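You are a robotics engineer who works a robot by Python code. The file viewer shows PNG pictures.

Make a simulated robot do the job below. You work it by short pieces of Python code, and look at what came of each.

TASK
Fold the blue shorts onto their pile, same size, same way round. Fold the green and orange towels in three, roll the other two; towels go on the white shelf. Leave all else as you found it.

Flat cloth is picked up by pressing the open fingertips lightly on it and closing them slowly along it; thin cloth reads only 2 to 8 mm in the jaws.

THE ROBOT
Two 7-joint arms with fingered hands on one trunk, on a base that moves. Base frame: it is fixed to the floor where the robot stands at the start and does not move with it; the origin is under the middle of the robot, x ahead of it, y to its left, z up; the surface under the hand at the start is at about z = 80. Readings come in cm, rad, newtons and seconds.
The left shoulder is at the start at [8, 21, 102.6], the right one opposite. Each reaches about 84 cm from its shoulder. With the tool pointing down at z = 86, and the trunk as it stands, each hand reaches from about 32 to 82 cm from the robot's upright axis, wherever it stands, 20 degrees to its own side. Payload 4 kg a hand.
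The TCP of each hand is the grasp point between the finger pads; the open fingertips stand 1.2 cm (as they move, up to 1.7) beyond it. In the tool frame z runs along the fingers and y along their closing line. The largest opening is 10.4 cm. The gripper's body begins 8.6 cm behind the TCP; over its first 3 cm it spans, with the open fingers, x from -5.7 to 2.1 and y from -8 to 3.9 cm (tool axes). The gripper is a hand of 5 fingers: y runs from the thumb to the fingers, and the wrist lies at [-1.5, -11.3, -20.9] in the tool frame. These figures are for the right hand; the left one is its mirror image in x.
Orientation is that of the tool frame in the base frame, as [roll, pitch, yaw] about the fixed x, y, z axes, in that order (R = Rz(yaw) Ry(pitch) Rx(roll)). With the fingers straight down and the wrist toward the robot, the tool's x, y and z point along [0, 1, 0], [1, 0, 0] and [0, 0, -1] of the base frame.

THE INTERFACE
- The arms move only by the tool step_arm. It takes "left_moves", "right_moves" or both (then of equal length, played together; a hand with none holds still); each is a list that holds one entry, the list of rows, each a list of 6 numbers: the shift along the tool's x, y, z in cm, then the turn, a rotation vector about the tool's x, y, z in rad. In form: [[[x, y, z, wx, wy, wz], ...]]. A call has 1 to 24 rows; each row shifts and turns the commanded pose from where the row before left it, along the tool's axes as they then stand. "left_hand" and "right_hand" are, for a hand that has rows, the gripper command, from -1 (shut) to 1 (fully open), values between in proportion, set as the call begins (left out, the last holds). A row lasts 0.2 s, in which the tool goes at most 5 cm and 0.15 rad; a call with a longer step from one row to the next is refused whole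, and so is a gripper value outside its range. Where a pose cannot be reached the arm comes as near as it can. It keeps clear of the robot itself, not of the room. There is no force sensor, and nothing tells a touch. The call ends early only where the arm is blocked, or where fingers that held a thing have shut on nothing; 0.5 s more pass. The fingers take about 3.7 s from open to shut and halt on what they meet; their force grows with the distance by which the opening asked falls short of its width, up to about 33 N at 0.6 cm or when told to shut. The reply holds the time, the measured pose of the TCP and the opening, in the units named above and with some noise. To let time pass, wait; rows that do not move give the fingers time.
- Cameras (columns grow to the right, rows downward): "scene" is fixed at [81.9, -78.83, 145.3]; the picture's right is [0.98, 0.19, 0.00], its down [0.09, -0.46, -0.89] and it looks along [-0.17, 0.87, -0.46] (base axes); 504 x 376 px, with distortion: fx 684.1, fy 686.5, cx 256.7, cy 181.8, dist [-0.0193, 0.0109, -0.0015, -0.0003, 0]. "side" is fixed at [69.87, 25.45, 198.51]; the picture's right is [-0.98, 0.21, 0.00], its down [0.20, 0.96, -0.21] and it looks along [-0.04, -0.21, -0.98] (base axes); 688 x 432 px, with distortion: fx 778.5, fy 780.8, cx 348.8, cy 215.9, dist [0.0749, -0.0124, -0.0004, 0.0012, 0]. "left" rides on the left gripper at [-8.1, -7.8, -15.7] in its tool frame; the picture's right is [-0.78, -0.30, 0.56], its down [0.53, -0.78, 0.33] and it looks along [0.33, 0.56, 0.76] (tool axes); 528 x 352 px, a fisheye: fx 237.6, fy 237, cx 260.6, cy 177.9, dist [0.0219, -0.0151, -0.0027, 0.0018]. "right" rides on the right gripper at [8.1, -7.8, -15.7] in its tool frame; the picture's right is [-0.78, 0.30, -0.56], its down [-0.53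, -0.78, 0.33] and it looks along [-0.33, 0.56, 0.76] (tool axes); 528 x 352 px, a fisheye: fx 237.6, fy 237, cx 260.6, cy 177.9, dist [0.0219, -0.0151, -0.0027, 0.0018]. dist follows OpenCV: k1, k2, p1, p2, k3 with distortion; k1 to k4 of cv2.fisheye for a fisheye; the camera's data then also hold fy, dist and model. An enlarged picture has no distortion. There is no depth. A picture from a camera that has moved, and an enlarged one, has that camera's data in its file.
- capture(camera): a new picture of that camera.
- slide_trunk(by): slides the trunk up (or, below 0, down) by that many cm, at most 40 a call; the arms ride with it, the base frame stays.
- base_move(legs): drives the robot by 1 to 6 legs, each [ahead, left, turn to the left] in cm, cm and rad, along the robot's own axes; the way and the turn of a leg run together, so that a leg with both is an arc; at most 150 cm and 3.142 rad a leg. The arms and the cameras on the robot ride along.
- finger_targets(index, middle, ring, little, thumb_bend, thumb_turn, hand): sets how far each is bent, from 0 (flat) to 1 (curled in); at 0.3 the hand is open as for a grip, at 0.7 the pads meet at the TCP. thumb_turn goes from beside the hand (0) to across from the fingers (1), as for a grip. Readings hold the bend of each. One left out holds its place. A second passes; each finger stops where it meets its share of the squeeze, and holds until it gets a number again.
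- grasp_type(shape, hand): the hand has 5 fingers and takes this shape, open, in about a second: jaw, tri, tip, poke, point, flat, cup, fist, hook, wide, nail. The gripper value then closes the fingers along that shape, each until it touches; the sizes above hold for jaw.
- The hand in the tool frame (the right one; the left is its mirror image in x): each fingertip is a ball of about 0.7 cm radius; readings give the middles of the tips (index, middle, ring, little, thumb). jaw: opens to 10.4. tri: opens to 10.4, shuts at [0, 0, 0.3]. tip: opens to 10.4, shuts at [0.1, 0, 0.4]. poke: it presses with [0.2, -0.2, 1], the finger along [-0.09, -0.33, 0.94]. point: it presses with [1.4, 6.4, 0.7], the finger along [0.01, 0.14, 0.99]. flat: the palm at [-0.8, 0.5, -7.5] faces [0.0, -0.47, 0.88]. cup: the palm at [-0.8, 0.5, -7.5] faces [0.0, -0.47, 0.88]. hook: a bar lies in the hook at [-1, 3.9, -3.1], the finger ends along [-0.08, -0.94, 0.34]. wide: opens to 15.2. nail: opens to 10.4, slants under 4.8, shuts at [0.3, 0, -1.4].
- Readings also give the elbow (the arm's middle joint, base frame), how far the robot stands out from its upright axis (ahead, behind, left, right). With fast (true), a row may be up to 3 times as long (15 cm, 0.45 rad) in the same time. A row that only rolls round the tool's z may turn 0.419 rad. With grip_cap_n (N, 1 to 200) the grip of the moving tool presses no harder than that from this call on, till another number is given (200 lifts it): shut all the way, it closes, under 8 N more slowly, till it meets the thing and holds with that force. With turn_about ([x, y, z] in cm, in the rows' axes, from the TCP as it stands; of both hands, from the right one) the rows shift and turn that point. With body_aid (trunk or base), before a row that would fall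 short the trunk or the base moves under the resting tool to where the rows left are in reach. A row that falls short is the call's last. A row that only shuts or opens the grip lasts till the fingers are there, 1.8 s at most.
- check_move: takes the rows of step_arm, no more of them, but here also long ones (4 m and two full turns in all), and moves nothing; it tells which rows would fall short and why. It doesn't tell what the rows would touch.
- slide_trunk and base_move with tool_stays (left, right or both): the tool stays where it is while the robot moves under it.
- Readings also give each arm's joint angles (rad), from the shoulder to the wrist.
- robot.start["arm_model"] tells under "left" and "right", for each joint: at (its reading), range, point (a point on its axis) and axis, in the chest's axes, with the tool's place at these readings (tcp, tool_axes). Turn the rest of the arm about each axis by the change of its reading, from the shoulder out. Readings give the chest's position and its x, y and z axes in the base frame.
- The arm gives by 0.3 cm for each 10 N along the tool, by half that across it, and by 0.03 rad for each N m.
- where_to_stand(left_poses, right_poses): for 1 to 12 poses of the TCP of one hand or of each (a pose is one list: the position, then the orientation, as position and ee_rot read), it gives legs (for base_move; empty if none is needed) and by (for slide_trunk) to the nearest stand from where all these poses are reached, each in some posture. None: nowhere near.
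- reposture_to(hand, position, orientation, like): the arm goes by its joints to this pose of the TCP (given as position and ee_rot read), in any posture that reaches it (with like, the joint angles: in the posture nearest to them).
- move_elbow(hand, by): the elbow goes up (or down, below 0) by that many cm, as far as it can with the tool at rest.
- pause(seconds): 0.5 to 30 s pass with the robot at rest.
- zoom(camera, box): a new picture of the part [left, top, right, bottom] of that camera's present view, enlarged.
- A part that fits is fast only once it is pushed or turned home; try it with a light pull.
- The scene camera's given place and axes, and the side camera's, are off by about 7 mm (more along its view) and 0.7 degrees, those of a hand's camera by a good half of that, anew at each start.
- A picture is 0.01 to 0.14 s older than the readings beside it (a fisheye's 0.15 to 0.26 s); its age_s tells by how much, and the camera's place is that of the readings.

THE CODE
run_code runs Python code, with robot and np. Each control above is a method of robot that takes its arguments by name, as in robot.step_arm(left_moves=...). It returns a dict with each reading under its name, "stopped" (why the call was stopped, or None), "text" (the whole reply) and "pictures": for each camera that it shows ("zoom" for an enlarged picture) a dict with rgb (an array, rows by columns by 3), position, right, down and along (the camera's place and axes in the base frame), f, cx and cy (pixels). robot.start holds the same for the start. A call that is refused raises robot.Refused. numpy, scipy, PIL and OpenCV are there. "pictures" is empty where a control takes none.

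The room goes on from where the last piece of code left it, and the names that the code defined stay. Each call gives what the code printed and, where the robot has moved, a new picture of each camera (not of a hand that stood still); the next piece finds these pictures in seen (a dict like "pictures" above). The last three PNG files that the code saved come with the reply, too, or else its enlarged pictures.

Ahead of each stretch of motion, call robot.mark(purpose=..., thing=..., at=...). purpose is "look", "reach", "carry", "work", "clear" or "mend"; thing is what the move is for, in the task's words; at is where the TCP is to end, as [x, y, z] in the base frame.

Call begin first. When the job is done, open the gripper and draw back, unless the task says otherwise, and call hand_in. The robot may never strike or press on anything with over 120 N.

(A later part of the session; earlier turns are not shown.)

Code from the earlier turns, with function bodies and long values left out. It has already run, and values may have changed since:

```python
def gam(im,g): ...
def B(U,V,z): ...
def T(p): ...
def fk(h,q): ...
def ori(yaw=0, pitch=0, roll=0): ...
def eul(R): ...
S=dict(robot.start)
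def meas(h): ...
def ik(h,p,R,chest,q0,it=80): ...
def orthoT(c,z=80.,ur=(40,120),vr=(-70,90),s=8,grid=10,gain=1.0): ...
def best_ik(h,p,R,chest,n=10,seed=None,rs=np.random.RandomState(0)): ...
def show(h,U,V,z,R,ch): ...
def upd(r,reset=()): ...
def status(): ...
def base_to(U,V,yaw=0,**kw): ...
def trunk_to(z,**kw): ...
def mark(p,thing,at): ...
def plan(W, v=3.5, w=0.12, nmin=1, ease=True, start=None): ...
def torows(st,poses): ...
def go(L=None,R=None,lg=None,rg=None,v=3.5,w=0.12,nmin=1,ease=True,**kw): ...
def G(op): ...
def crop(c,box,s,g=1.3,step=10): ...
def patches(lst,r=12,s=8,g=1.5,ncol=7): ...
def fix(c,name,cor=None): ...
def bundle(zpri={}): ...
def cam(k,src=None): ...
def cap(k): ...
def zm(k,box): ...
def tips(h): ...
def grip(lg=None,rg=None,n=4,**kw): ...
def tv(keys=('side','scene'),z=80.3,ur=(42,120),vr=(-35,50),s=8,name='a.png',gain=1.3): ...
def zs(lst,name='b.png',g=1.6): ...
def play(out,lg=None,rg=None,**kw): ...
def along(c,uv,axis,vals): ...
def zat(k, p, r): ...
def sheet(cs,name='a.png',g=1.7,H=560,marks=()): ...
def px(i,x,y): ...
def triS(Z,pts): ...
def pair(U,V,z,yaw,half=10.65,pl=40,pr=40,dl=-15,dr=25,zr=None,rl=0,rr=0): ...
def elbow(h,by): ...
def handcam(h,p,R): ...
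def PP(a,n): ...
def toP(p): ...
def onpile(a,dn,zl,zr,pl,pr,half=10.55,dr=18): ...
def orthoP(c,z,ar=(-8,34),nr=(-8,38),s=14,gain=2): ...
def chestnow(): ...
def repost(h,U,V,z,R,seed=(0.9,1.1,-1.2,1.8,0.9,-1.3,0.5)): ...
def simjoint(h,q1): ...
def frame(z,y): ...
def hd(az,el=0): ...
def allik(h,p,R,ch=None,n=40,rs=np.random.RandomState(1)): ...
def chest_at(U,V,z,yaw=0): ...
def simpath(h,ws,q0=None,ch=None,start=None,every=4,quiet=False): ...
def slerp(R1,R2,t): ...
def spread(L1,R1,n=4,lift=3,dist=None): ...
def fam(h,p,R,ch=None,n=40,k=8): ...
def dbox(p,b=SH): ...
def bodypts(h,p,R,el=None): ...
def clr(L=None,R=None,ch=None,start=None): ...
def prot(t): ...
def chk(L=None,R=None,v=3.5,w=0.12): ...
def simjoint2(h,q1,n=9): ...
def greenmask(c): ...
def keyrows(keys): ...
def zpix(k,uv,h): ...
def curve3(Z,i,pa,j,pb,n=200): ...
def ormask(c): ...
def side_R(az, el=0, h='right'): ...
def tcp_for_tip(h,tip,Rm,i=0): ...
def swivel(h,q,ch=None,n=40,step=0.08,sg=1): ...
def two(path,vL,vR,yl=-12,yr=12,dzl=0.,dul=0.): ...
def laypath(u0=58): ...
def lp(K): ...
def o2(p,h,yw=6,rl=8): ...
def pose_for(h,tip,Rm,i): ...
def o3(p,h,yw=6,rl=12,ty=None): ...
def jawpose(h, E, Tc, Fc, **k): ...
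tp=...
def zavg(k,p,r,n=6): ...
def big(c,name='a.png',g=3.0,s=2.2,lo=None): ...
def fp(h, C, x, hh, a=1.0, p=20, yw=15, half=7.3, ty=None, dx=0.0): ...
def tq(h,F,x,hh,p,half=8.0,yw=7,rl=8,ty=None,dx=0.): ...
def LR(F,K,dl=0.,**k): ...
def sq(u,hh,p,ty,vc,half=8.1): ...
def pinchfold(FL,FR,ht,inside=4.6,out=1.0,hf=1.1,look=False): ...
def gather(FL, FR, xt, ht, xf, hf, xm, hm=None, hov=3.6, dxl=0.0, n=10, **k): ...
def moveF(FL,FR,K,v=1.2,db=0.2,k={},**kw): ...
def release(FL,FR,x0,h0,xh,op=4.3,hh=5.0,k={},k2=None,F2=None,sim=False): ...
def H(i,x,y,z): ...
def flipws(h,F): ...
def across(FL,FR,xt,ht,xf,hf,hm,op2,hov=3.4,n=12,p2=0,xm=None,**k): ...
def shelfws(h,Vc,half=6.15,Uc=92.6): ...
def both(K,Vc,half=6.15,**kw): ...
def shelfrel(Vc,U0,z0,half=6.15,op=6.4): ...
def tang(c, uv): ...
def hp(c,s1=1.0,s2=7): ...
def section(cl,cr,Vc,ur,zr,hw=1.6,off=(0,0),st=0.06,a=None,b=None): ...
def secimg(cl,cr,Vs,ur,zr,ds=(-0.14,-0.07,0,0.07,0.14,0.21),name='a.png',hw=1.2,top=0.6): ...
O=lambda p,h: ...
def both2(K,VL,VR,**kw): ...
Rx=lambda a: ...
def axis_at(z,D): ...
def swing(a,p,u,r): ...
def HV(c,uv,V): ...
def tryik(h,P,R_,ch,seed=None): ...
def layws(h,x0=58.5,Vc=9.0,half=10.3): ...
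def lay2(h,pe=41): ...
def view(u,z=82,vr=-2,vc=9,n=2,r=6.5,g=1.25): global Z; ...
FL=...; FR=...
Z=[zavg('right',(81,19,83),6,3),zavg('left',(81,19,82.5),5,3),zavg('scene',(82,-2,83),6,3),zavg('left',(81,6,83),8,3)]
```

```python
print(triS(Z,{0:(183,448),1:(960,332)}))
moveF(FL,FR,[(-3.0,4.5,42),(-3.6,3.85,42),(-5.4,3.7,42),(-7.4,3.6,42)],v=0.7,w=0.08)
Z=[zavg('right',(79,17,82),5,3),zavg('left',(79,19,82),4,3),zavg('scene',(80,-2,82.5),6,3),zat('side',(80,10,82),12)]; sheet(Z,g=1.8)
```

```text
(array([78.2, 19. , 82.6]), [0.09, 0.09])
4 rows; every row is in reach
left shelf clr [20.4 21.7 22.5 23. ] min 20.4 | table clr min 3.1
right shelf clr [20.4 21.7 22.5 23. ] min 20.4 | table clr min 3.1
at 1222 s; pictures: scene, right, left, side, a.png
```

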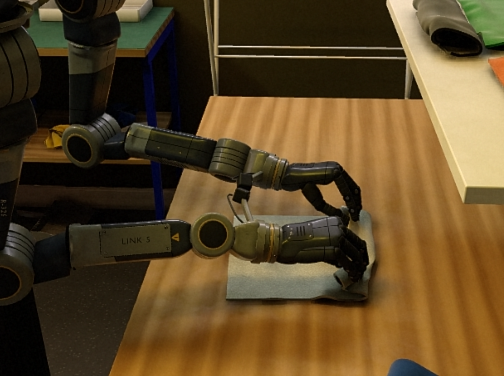

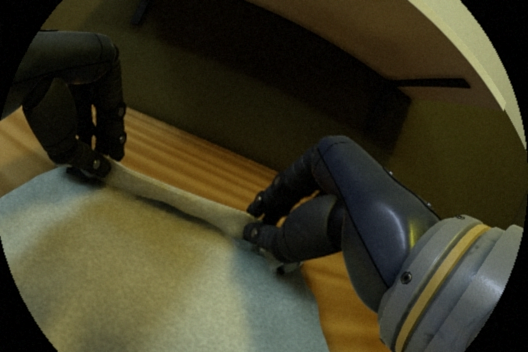

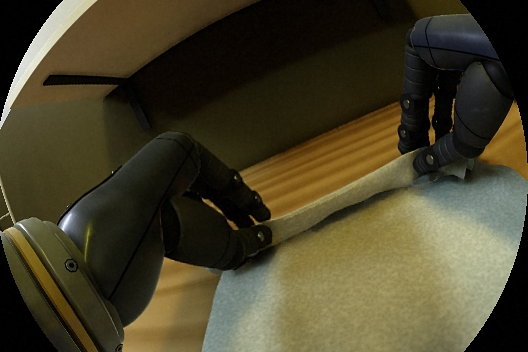

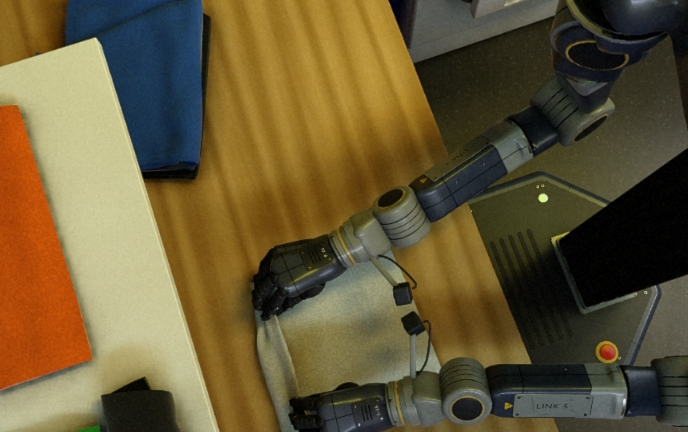

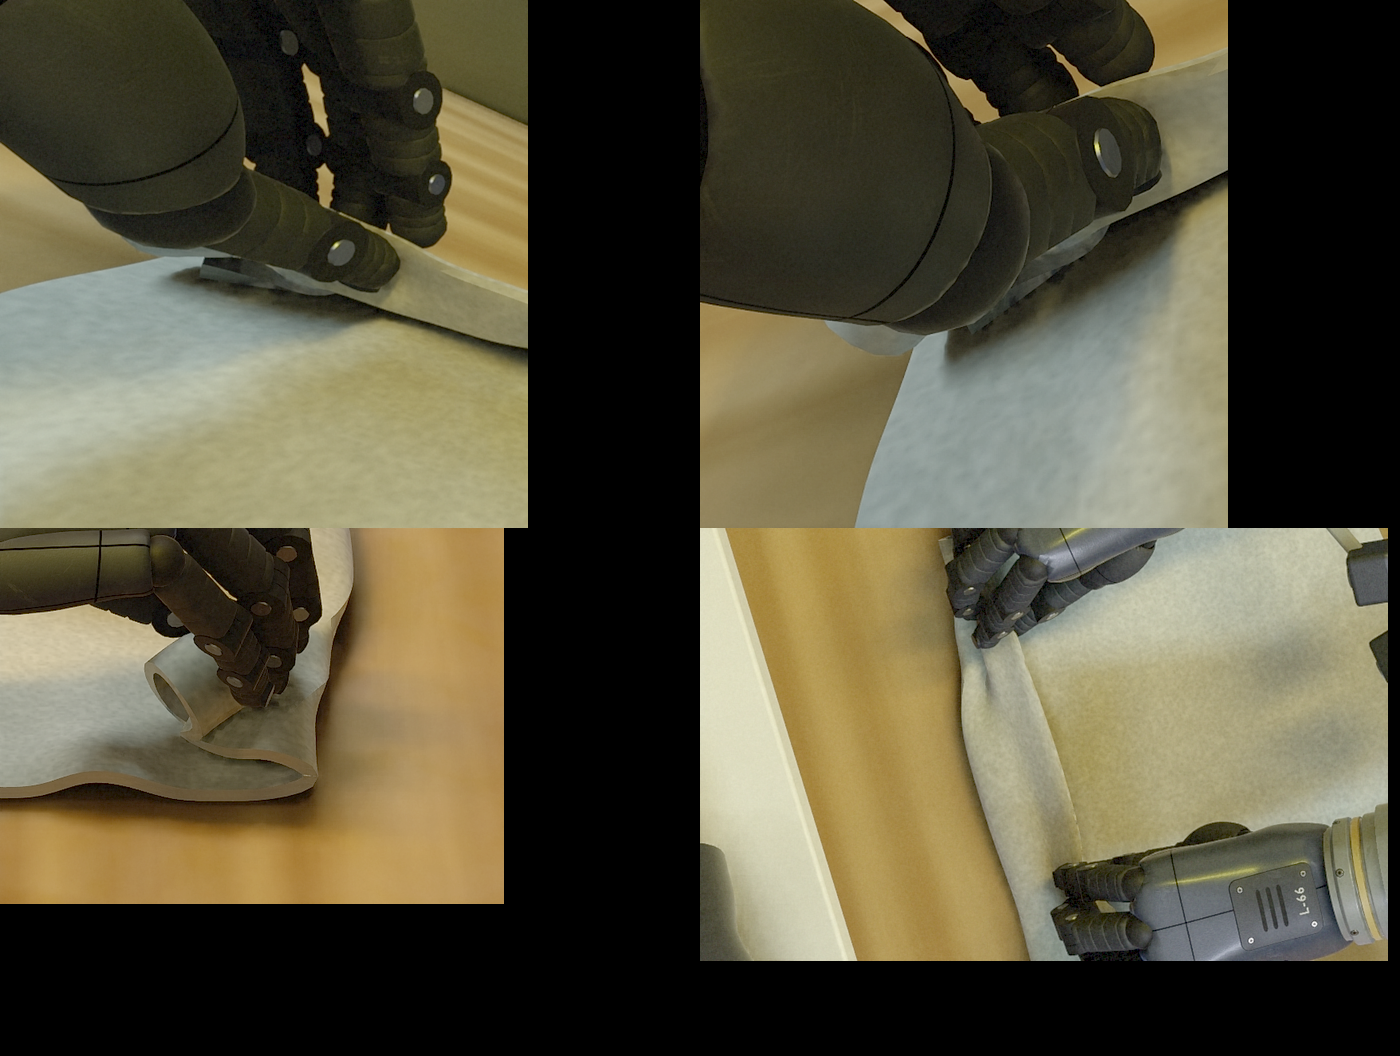

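```python
mark('work','white towel',(78.5,2.2,83.2))
moveF(FL,FR,[(-8.7,3.25,42)],v=0.7)
mark('clear','white towel',(81.3,2.2,85.8))
release(FL,FR,-8.7,3.25,-6.0,op=3.4,hh=5.6)
status(); view(80,z=82,r=6.5)
tv(('side','left','right','scene'),z=81.5,ur=(68,90),vr=(-8,26),s=16,gain=1.2,name='b.png')
```

```text
2 rows; every row is in reach
left shelf clr [23.4 23.9] min 23.4 | table clr min 2.8
right shelf clr [23.4 23.9] min 23.4 | table clr min 2.8
8 rows; every row is in reach
left shelf clr [23.7 23.4 22.4 21.2 19.9 18.4 15.7 13. ] min 13.0 | table clr min 3.4
right shelf clr [23.7 23.4 22.4 21.2 19.9 18.4 15.7 13. ] min 13.0 | table clr min 3.4
t=1226.7 base U,V=24.9,8.8 yaw -0.0 chest z 120.0
left T [81.34 16.03 85.9 ] cmd-err [ 0.04 -0.03 -0.04] rot err 0.005 open 3.56 q [-0.44  0.46  0.34  1.54  0.03 -1.31  0.05] elbow [43. 24. 92.]
right T [81.3   2.32 85.91] cmd-err [ 0.   -0.01 -0.03] rot err 0.003 open 3.56 q [ 0.19  0.49 -0.52  1.54  0.24 -1.27  0.36] elbow [ 45. -15.  93.]
at 1227 s; pictures: scene, right, left, side, a.png, b.png
```

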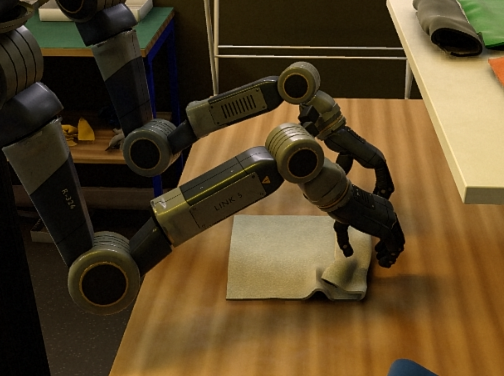

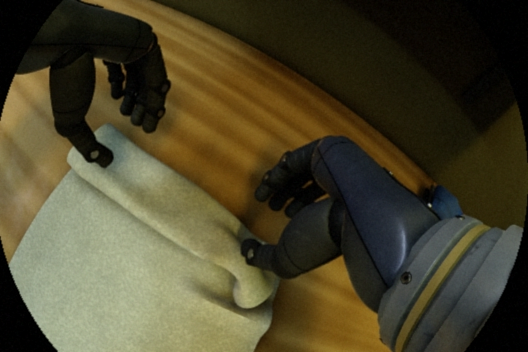

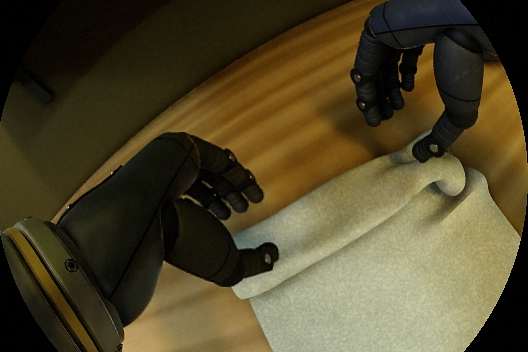

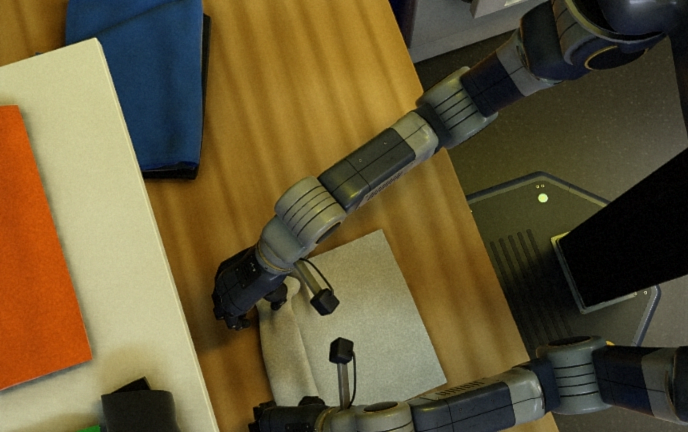

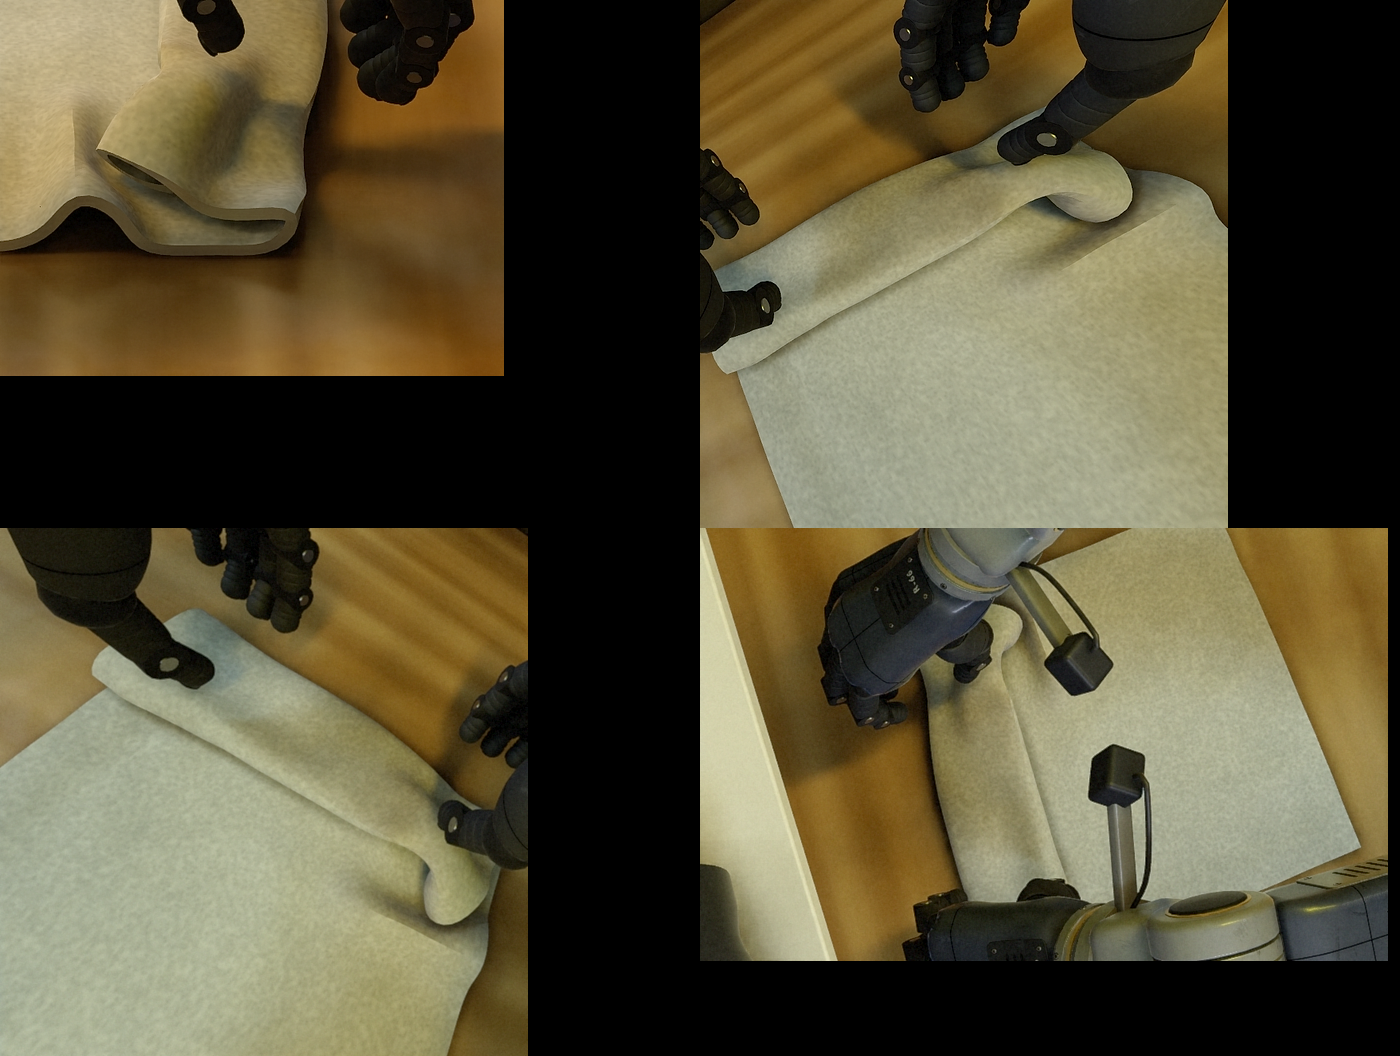

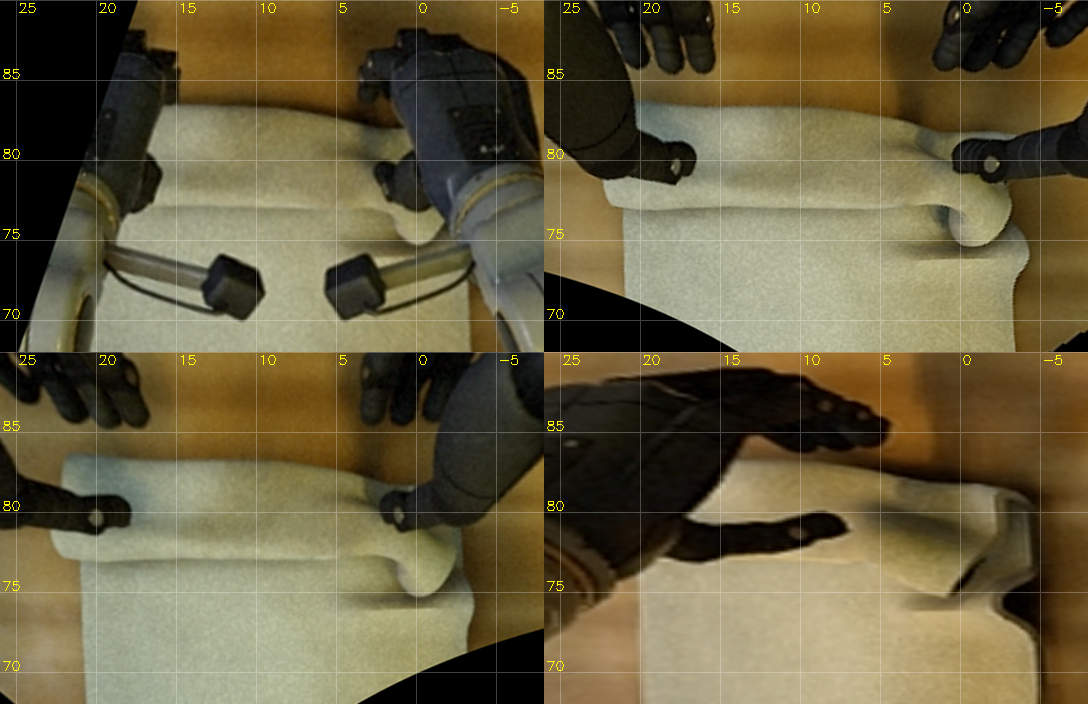

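```python
FL=(83.3,16.2); FR=(82.1,2.7)
if pinchfold(FL,FR,1.65,inside=3.1,hf=1.35):
    FL=(83.3,15.9); FR=(83.2,2.3)
    moveF(FL,FR,[(-1.3,3.2,6),(-3.0,5.3,15),(-5.0,6.3,24)])
status(); view(78,z=83,r=6.5)
```

```text
3 rows; every row is in reach
left shelf clr [12.  11.9 12. ] min 11.9 | table clr min 3.1
right shelf clr [13.  13.  13.2] min 13.0 | table clr min 3.2
[[84.46 16.95 81.1 ]
 [80.09 16.39 81.78]] [[83.43  1.82 81.12]
 [78.91  2.43 81.83]] 2.72 2.94
open 0.0 0.0
6 rows; every row is in reach
left shelf clr [12.9 14.8 17.2 18.5 19.4 19.7] min 12.9 | table clr min 3.6
right shelf clr [13.7 15.1 17.3 18.5 19.5 19.8] min 13.7 | table clr min 3.6
t=1233.4 base U,V=24.9,8.8 yaw -0.0 chest z 120.0
left T [78.28 16.   86.26] cmd-err [-0.02 -0.1  -0.04] rot err 0.006 open 0.0 q [-0.56  0.06  0.3   1.8  -0.05 -0.78  0.27] elbow [32. 30. 90.]
right T [78.22  2.1  86.33] cmd-err [0.02 0.   0.03] rot err 0.004 open 0.11 q [ 0.23  0.06 -0.53  1.8  -0.09 -0.78  0.36] elbow [ 33. -13.  90.]
at 1234 s; pictures: scene, right, left, side, a.png
```

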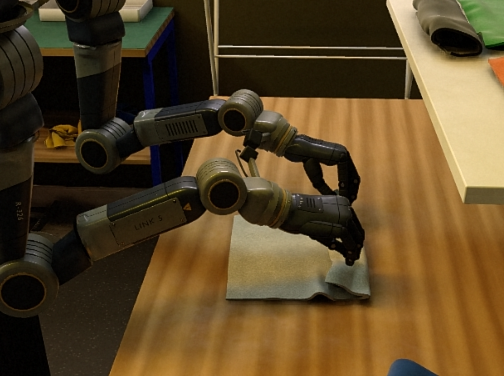

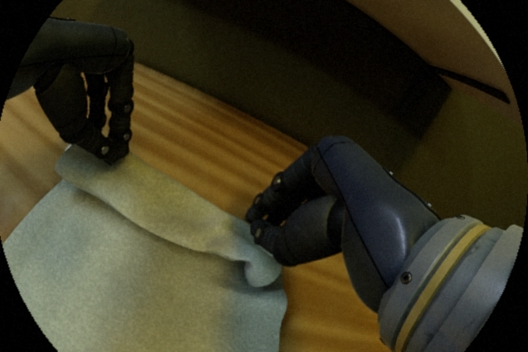

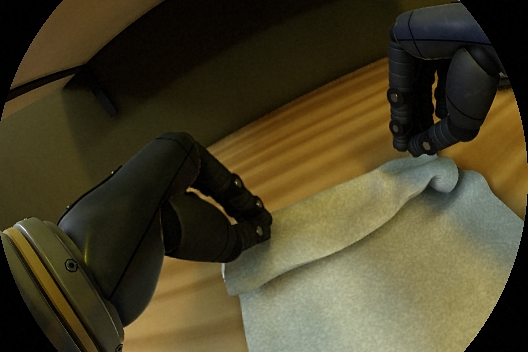

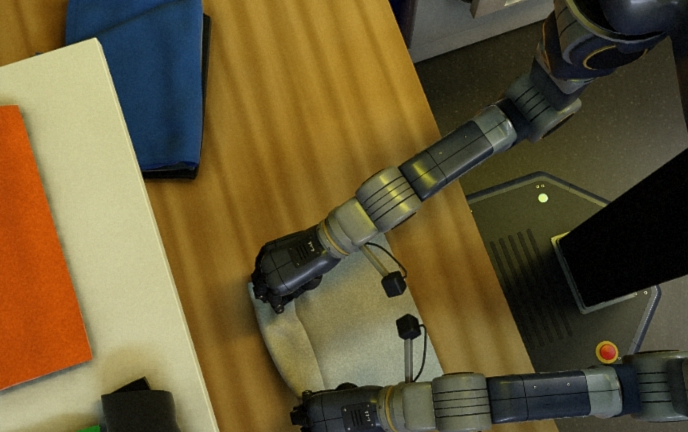

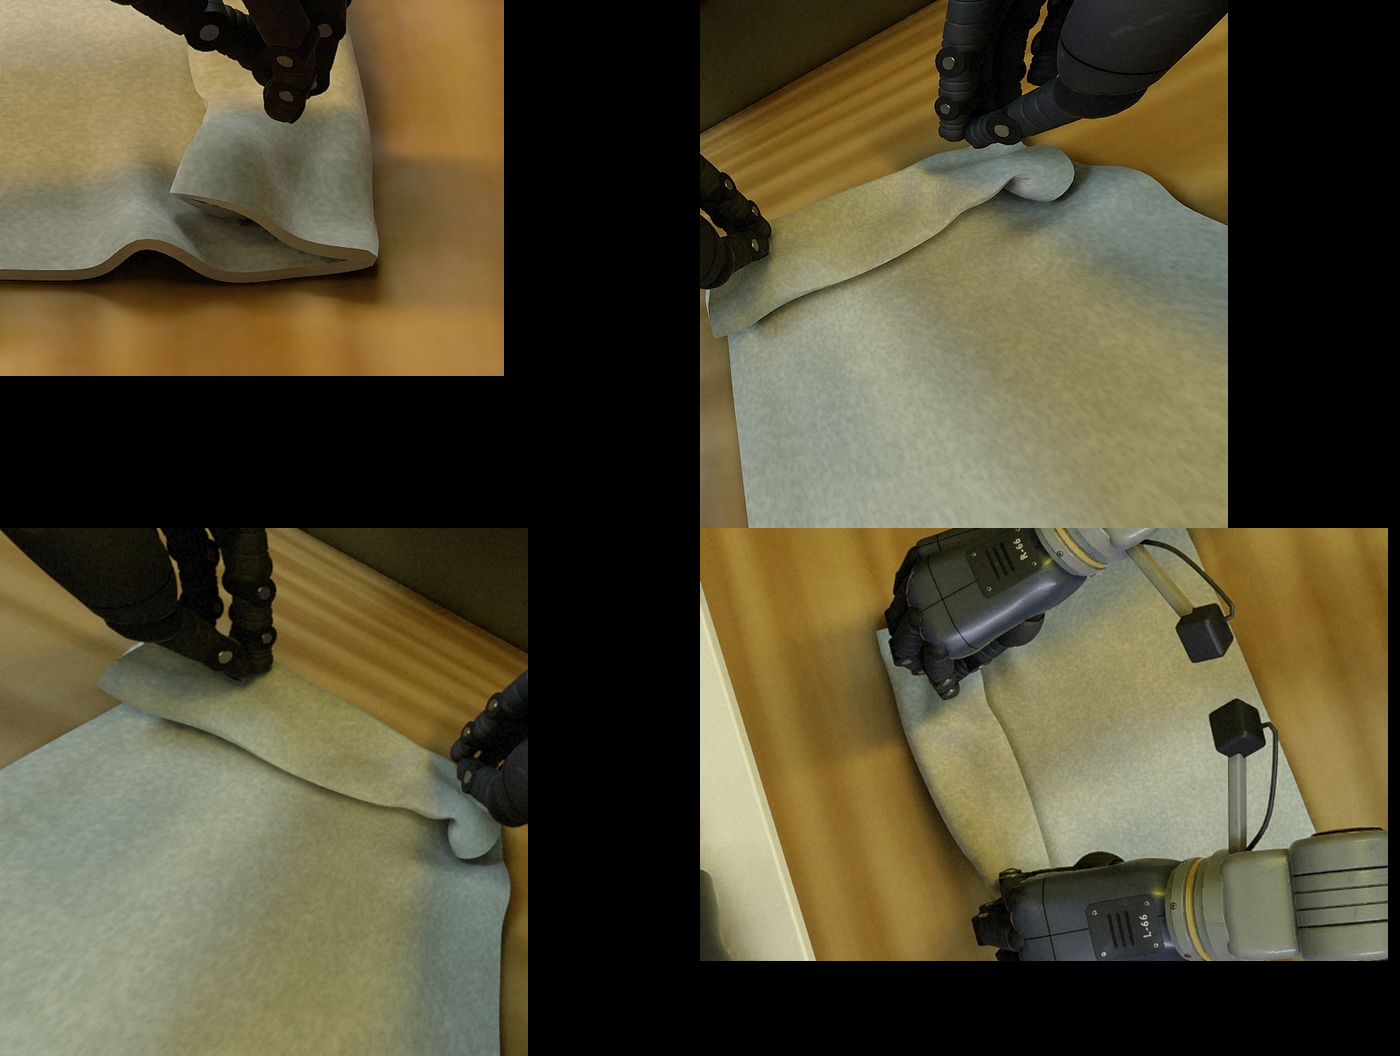

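```python
print([H(3,*uv,81.2) for uv in [(878,630),(888,680),(902,720),(925,780)]],[H(0,*uv,81.0) for uv in [(378,255),(372,170),(365,110)]])
TY=0
FRn=(82.5,2.7)
Rs=[jawpose('right',FRn,(-3.5,4.3),(1.1,4.4))[0],jawpose('right',FRn,(-3.5,1.5),(1.0,1.15))[0]]
if chk(R=Rs):
    mark('mend','white towel',Rs[-1][:3])
    go(R=Rs[:1],v=1.2,nmin=7,rg=G(3.3)); go(R=Rs[1:],v=1.0); print(tips('right')[[1,4]],S['right_opening'])
view(80,z=82,r=5)
```

```text
[array([82.1, -2.6, 81.2]), array([82.5,  0.8, 81.2]), array([82.4,  3.7, 81.2]), array([82.1,  7.9, 81.2])] [array([82.3, -2.5, 81. ]), array([82.4,  2.4, 81. ]), array([82.4,  6.1, 81. ])]
6 rows; every row is in reach
[[83.76  1.93 81.05]
 [78.85  2.35 81.75]] 3.33
at 1237 s; pictures: scene, right, side, a.png
```

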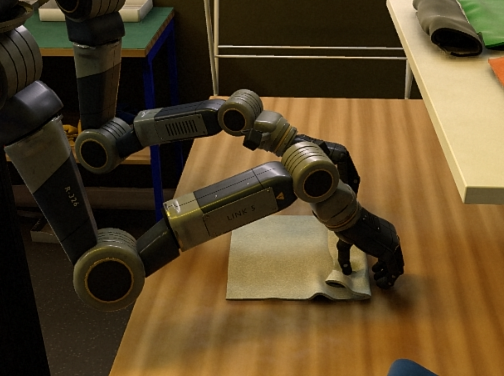

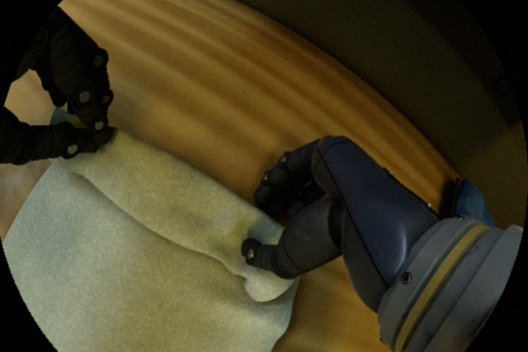

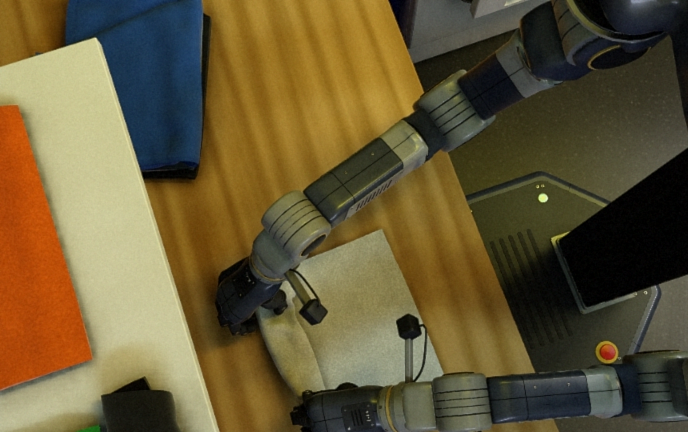

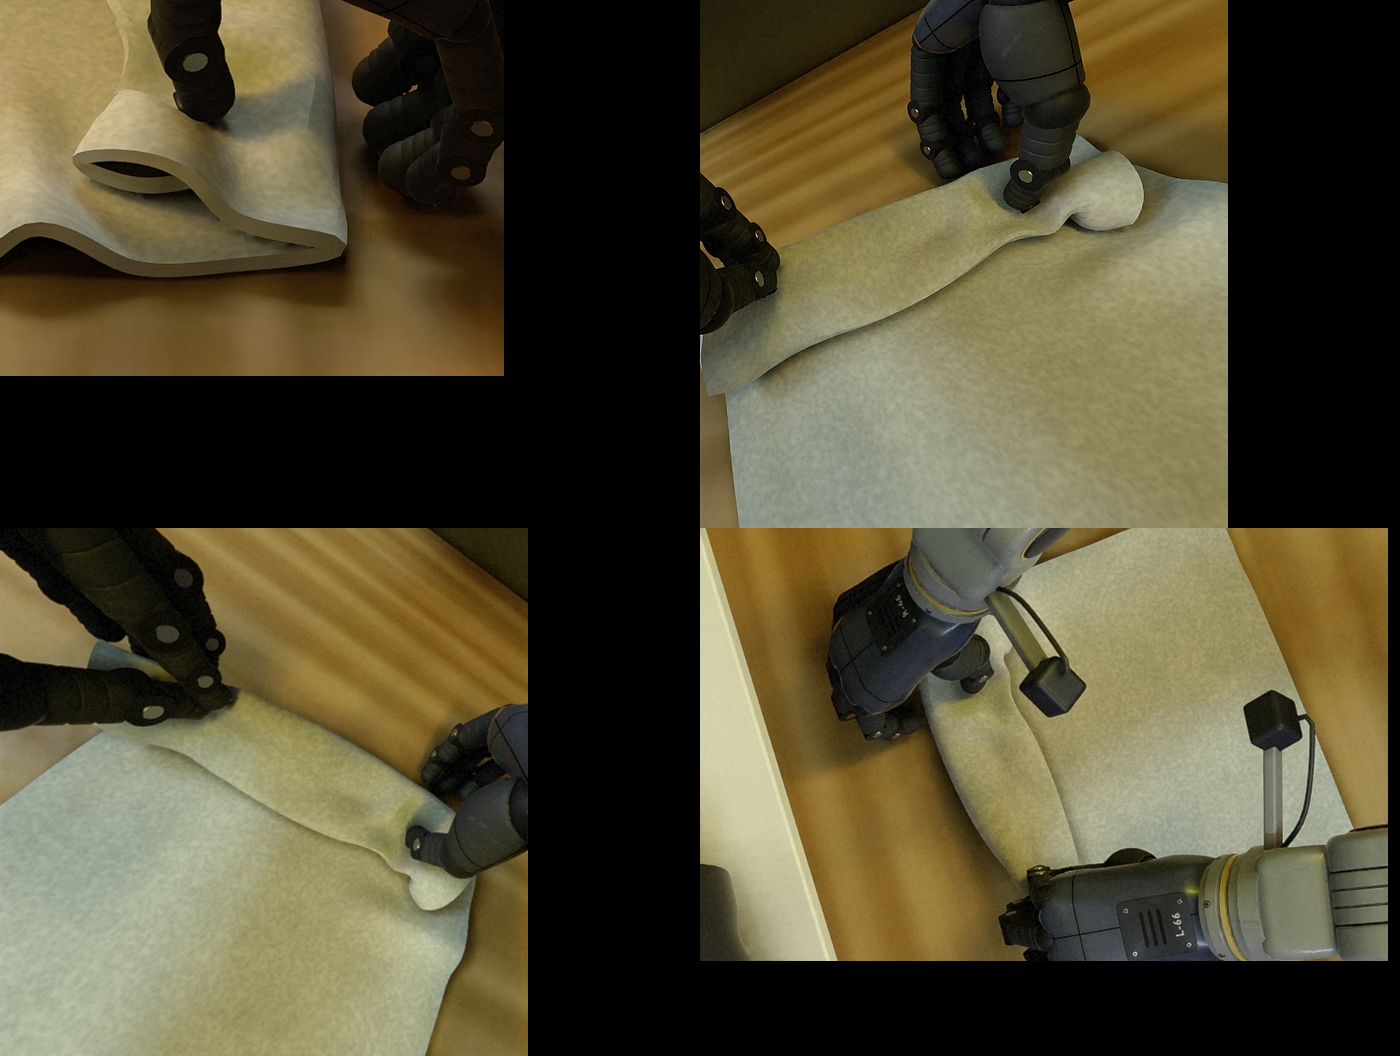

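```python
grip(rg=-1,n=4,grip_cap_n=20); print(S['right_opening'])
mark('work','white towel',(78.2,2.1,86.3))
Rs=[tp('right',FR,*a,db=-0.2) for a in [(-1.5,3.0,6),(-3.1,5.1,15),(-5.0,6.1,24)]]
if chk(R=Rs): go(R=Rs,v=1.1)
status(); view(78,z=83,r=6.5)
```

```text
0.0
6 rows; every row is in reach
t=1241.9 base U,V=24.9,8.8 yaw -0.0 chest z 120.0
left T [78.3  16.   86.25] cmd-err [-0.   -0.1  -0.05] rot err 0.007 open 0.0 q [-0.56  0.06  0.3   1.8  -0.05 -0.78  0.27] elbow [33. 29. 90.]
right T [78.16  2.11 86.09] cmd-err [-0.04  0.01 -0.01] rot err 0.007 open 0.0 q [ 0.21  0.06 -0.51  1.8  -0.08 -0.78  0.36] elbow [ 33. -13.  90.]
at 1242 s; pictures: scene, right, side, a.png
```

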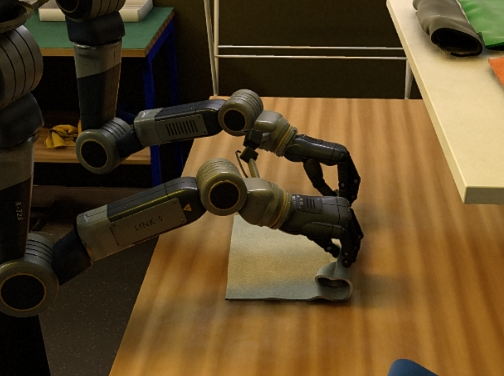

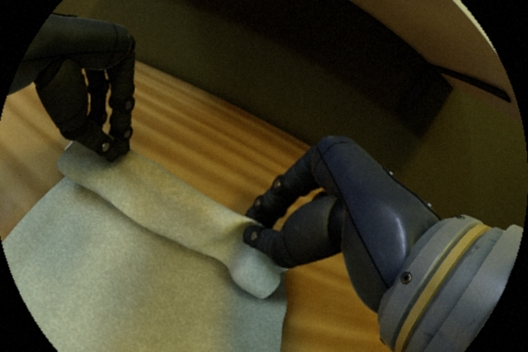

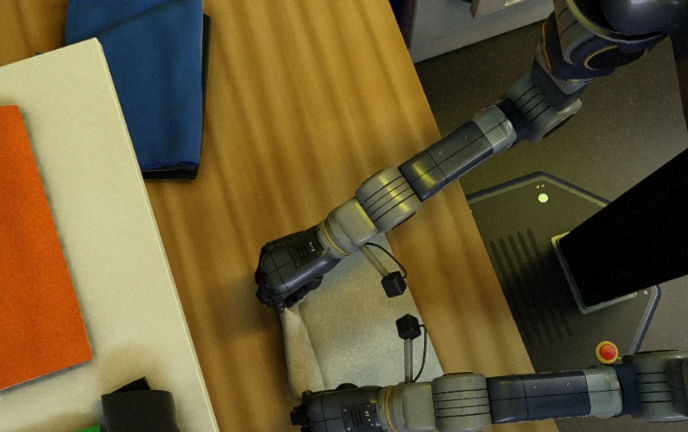

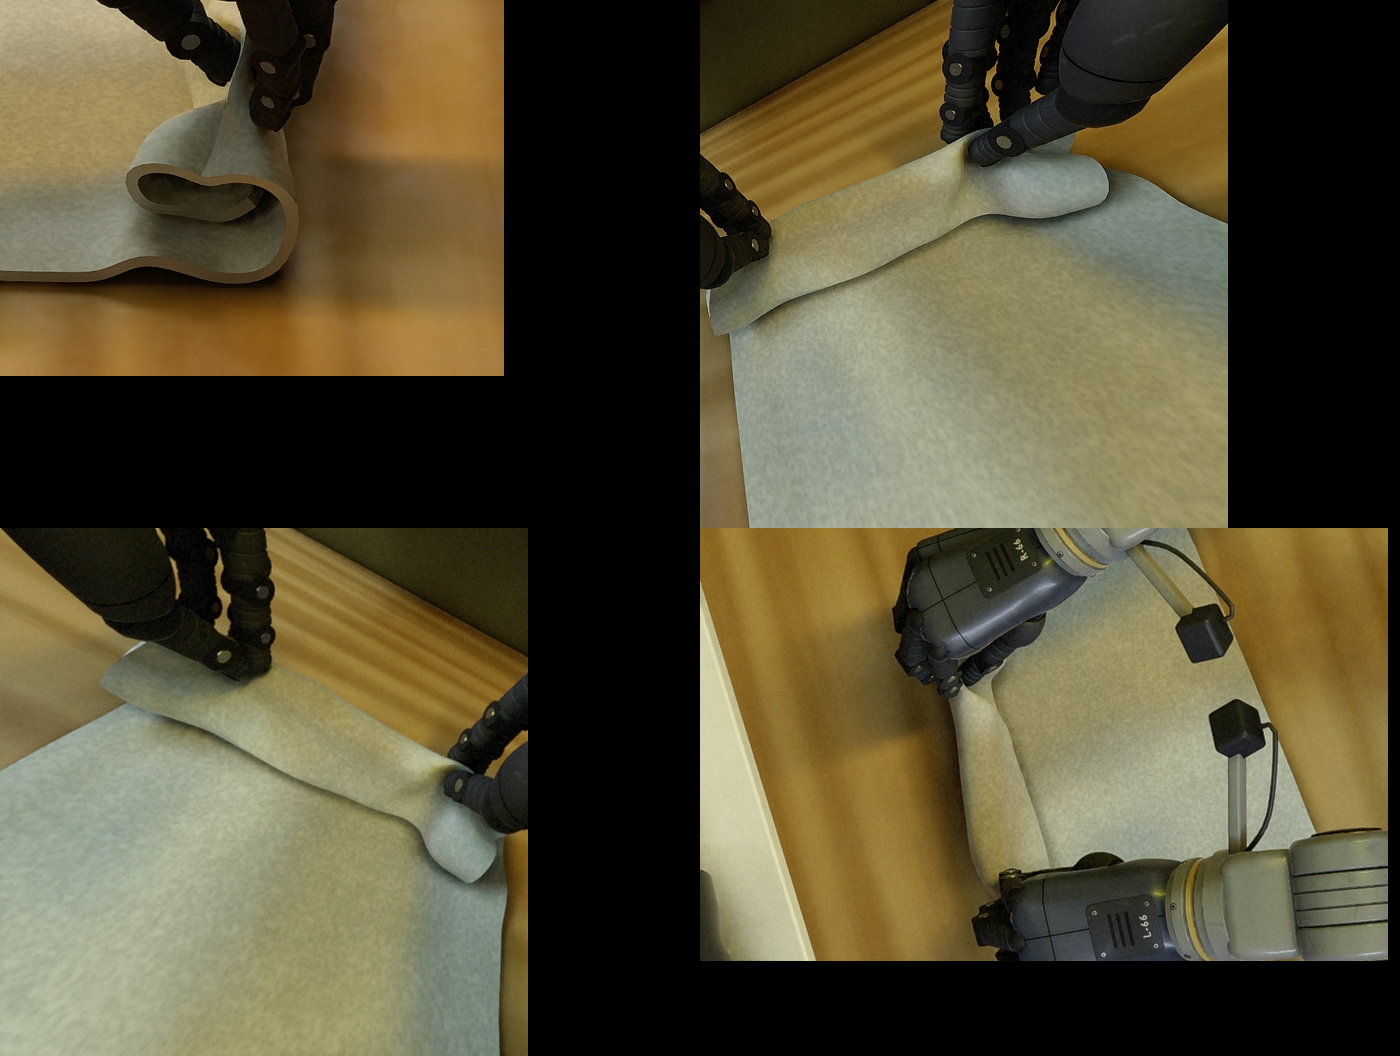

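```python
moveF(FL,FR,[(-7.0,6.4,31),(-9.0,5.5,37)],v=0.9)
status(); view(75,z=83,r=6.5)
```

```text
4 rows; every row is in reach
left shelf clr [20.1 21.1 22.6 23.7] min 20.1 | table clr min 5.6
right shelf clr [20.2 21.1 22.7 23.8] min 20.2 | table clr min 5.6
t=1244.2 base U,V=24.9,8.8 yaw -0.0 chest z 120.0
left T [74.3  16.07 85.46] cmd-err [ 0.   -0.03 -0.04] rot err 0.004 open 0.0 q [-0.53 -0.21  0.12  1.84 -0.62 -0.42  0.89] elbow [26. 34. 91.]
right T [74.18  2.2  85.47] cmd-err [-0.02  0.1  -0.03] rot err 0.005 open 0.0 q [ 0.25 -0.25 -0.52  1.84 -0.36 -0.33  0.47] elbow [ 24. -11.  91.]
at 1244 s; pictures: scene, right, left, side, a.png
```

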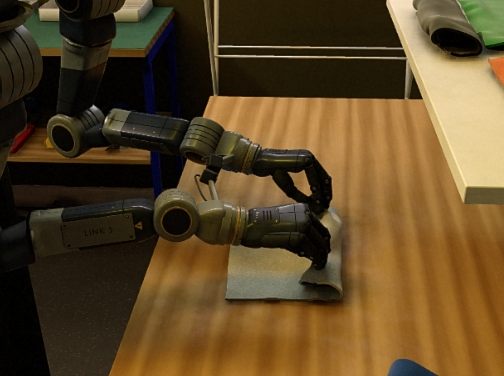

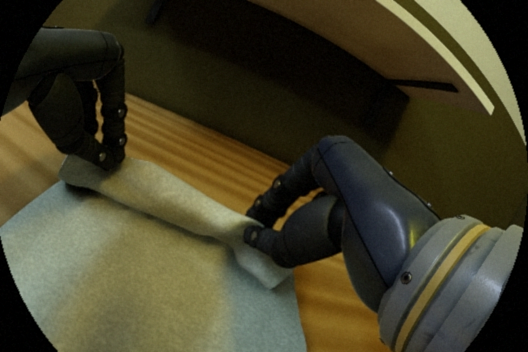

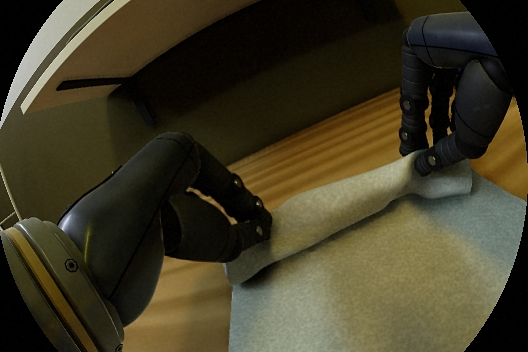

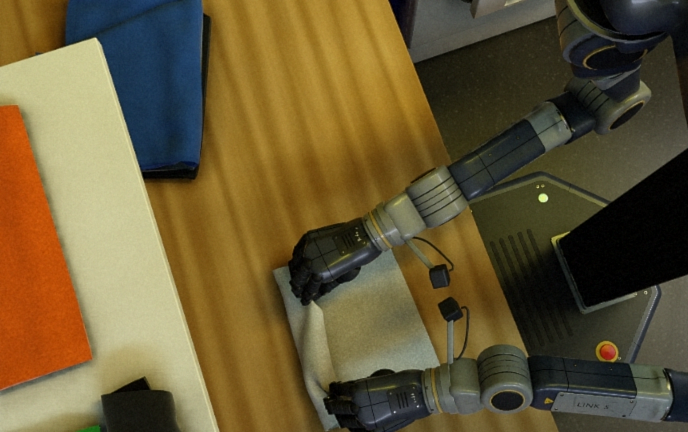

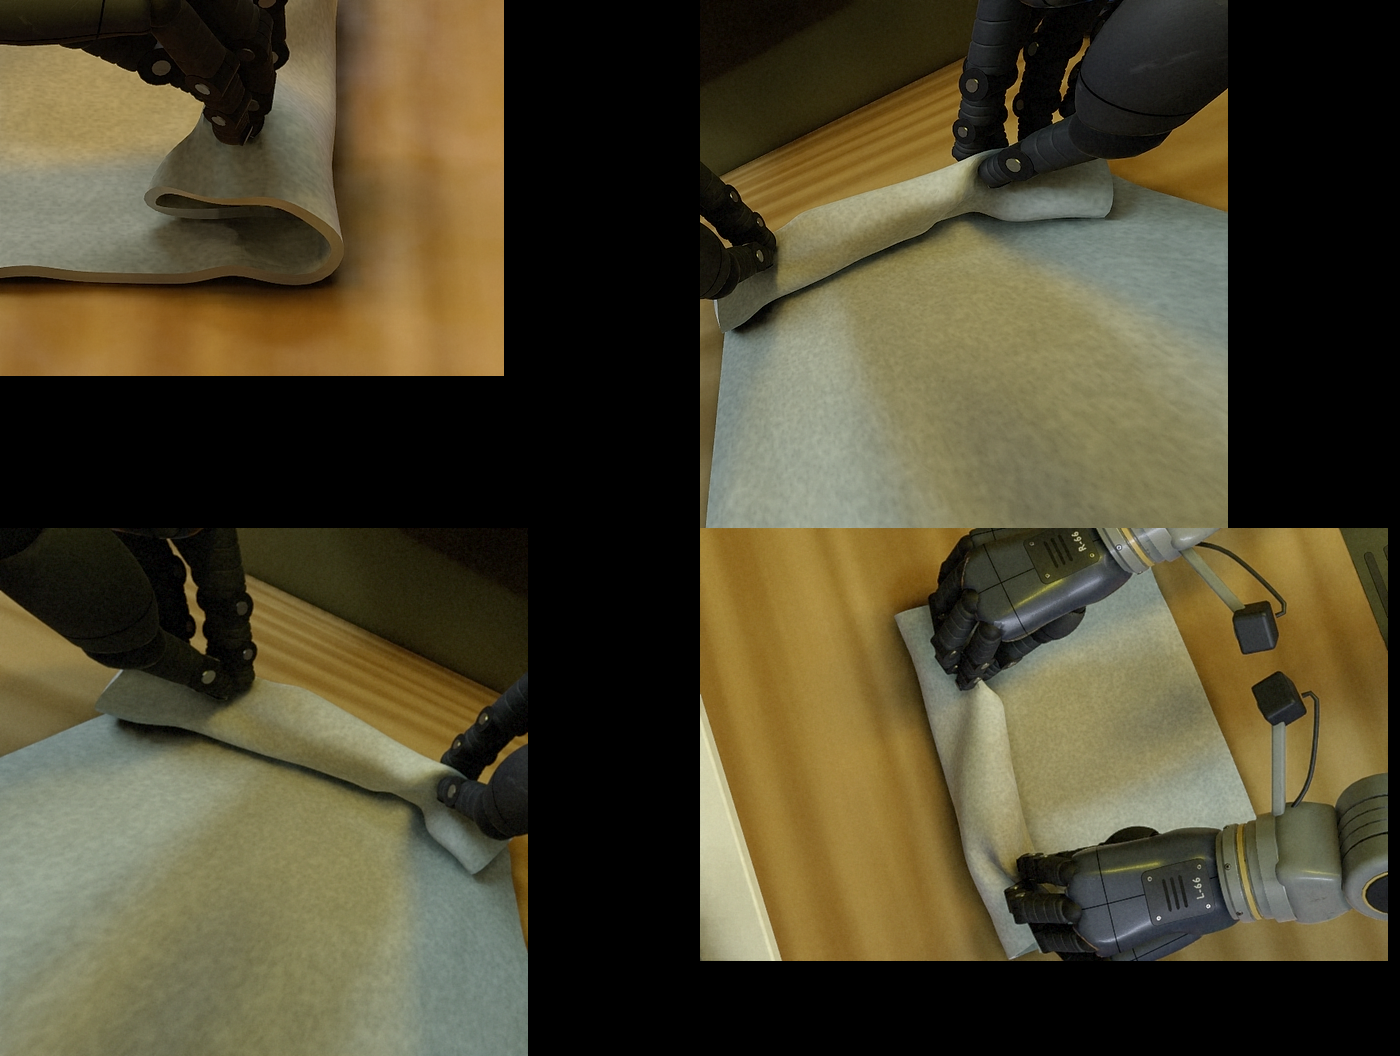

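```python
moveF(FL,FR,[(-10.2,4.2,40),(-10.6,3.2,41)],v=0.8)
Z0=zavg('scene',(75,-2,82.5),6,2)
mark('clear','white towel',(76.3,2.2,86))
release(FL,FR,-10.6,3.2,-6.8,op=3.6,hh=5.8)
status(); view(75,z=82,r=6.5)
tv(('side','left','right','scene'),z=81.6,ur=(64,86),vr=(-8,26),s=16,gain=1.2,name='b.png')
```

```text
3 rows; every row is in reach
left shelf clr [24.8 25.9 26.9] min 24.8 | table clr min 2.8
right shelf clr [24.9 26.  27. ] min 24.9 | table clr min 2.8
8 rows; every row is in reach
left shelf clr [27.  26.8 25.6 24.3 23.1 21.9 19.1 17.4] min 17.4 | table clr min 3.6
right shelf clr [27.1 26.9 25.7 24.3 23.2 21.9 19.2 17.5] min 17.5 | table clr min 3.6
t=1250.0 base U,V=24.9,8.8 yaw -0.0 chest z 120.0
left T [76.47 15.9  86.09] cmd-err [-0.03 -0.06 -0.05] rot err 0.002 open 3.44 q [-0.55  0.33  0.4   1.74  0.03 -1.36  0.09] elbow [39. 25. 91.]
right T [76.46  2.25 86.1 ] cmd-err [ 0.06  0.01 -0.04] rot err 0.006 open 3.64 q [ 0.07  0.32 -0.35  1.74  0.15 -1.34  0.29] elbow [ 41. -13.  91.]
at 1250 s; pictures: scene, right, left, side, a.png, b.png
```

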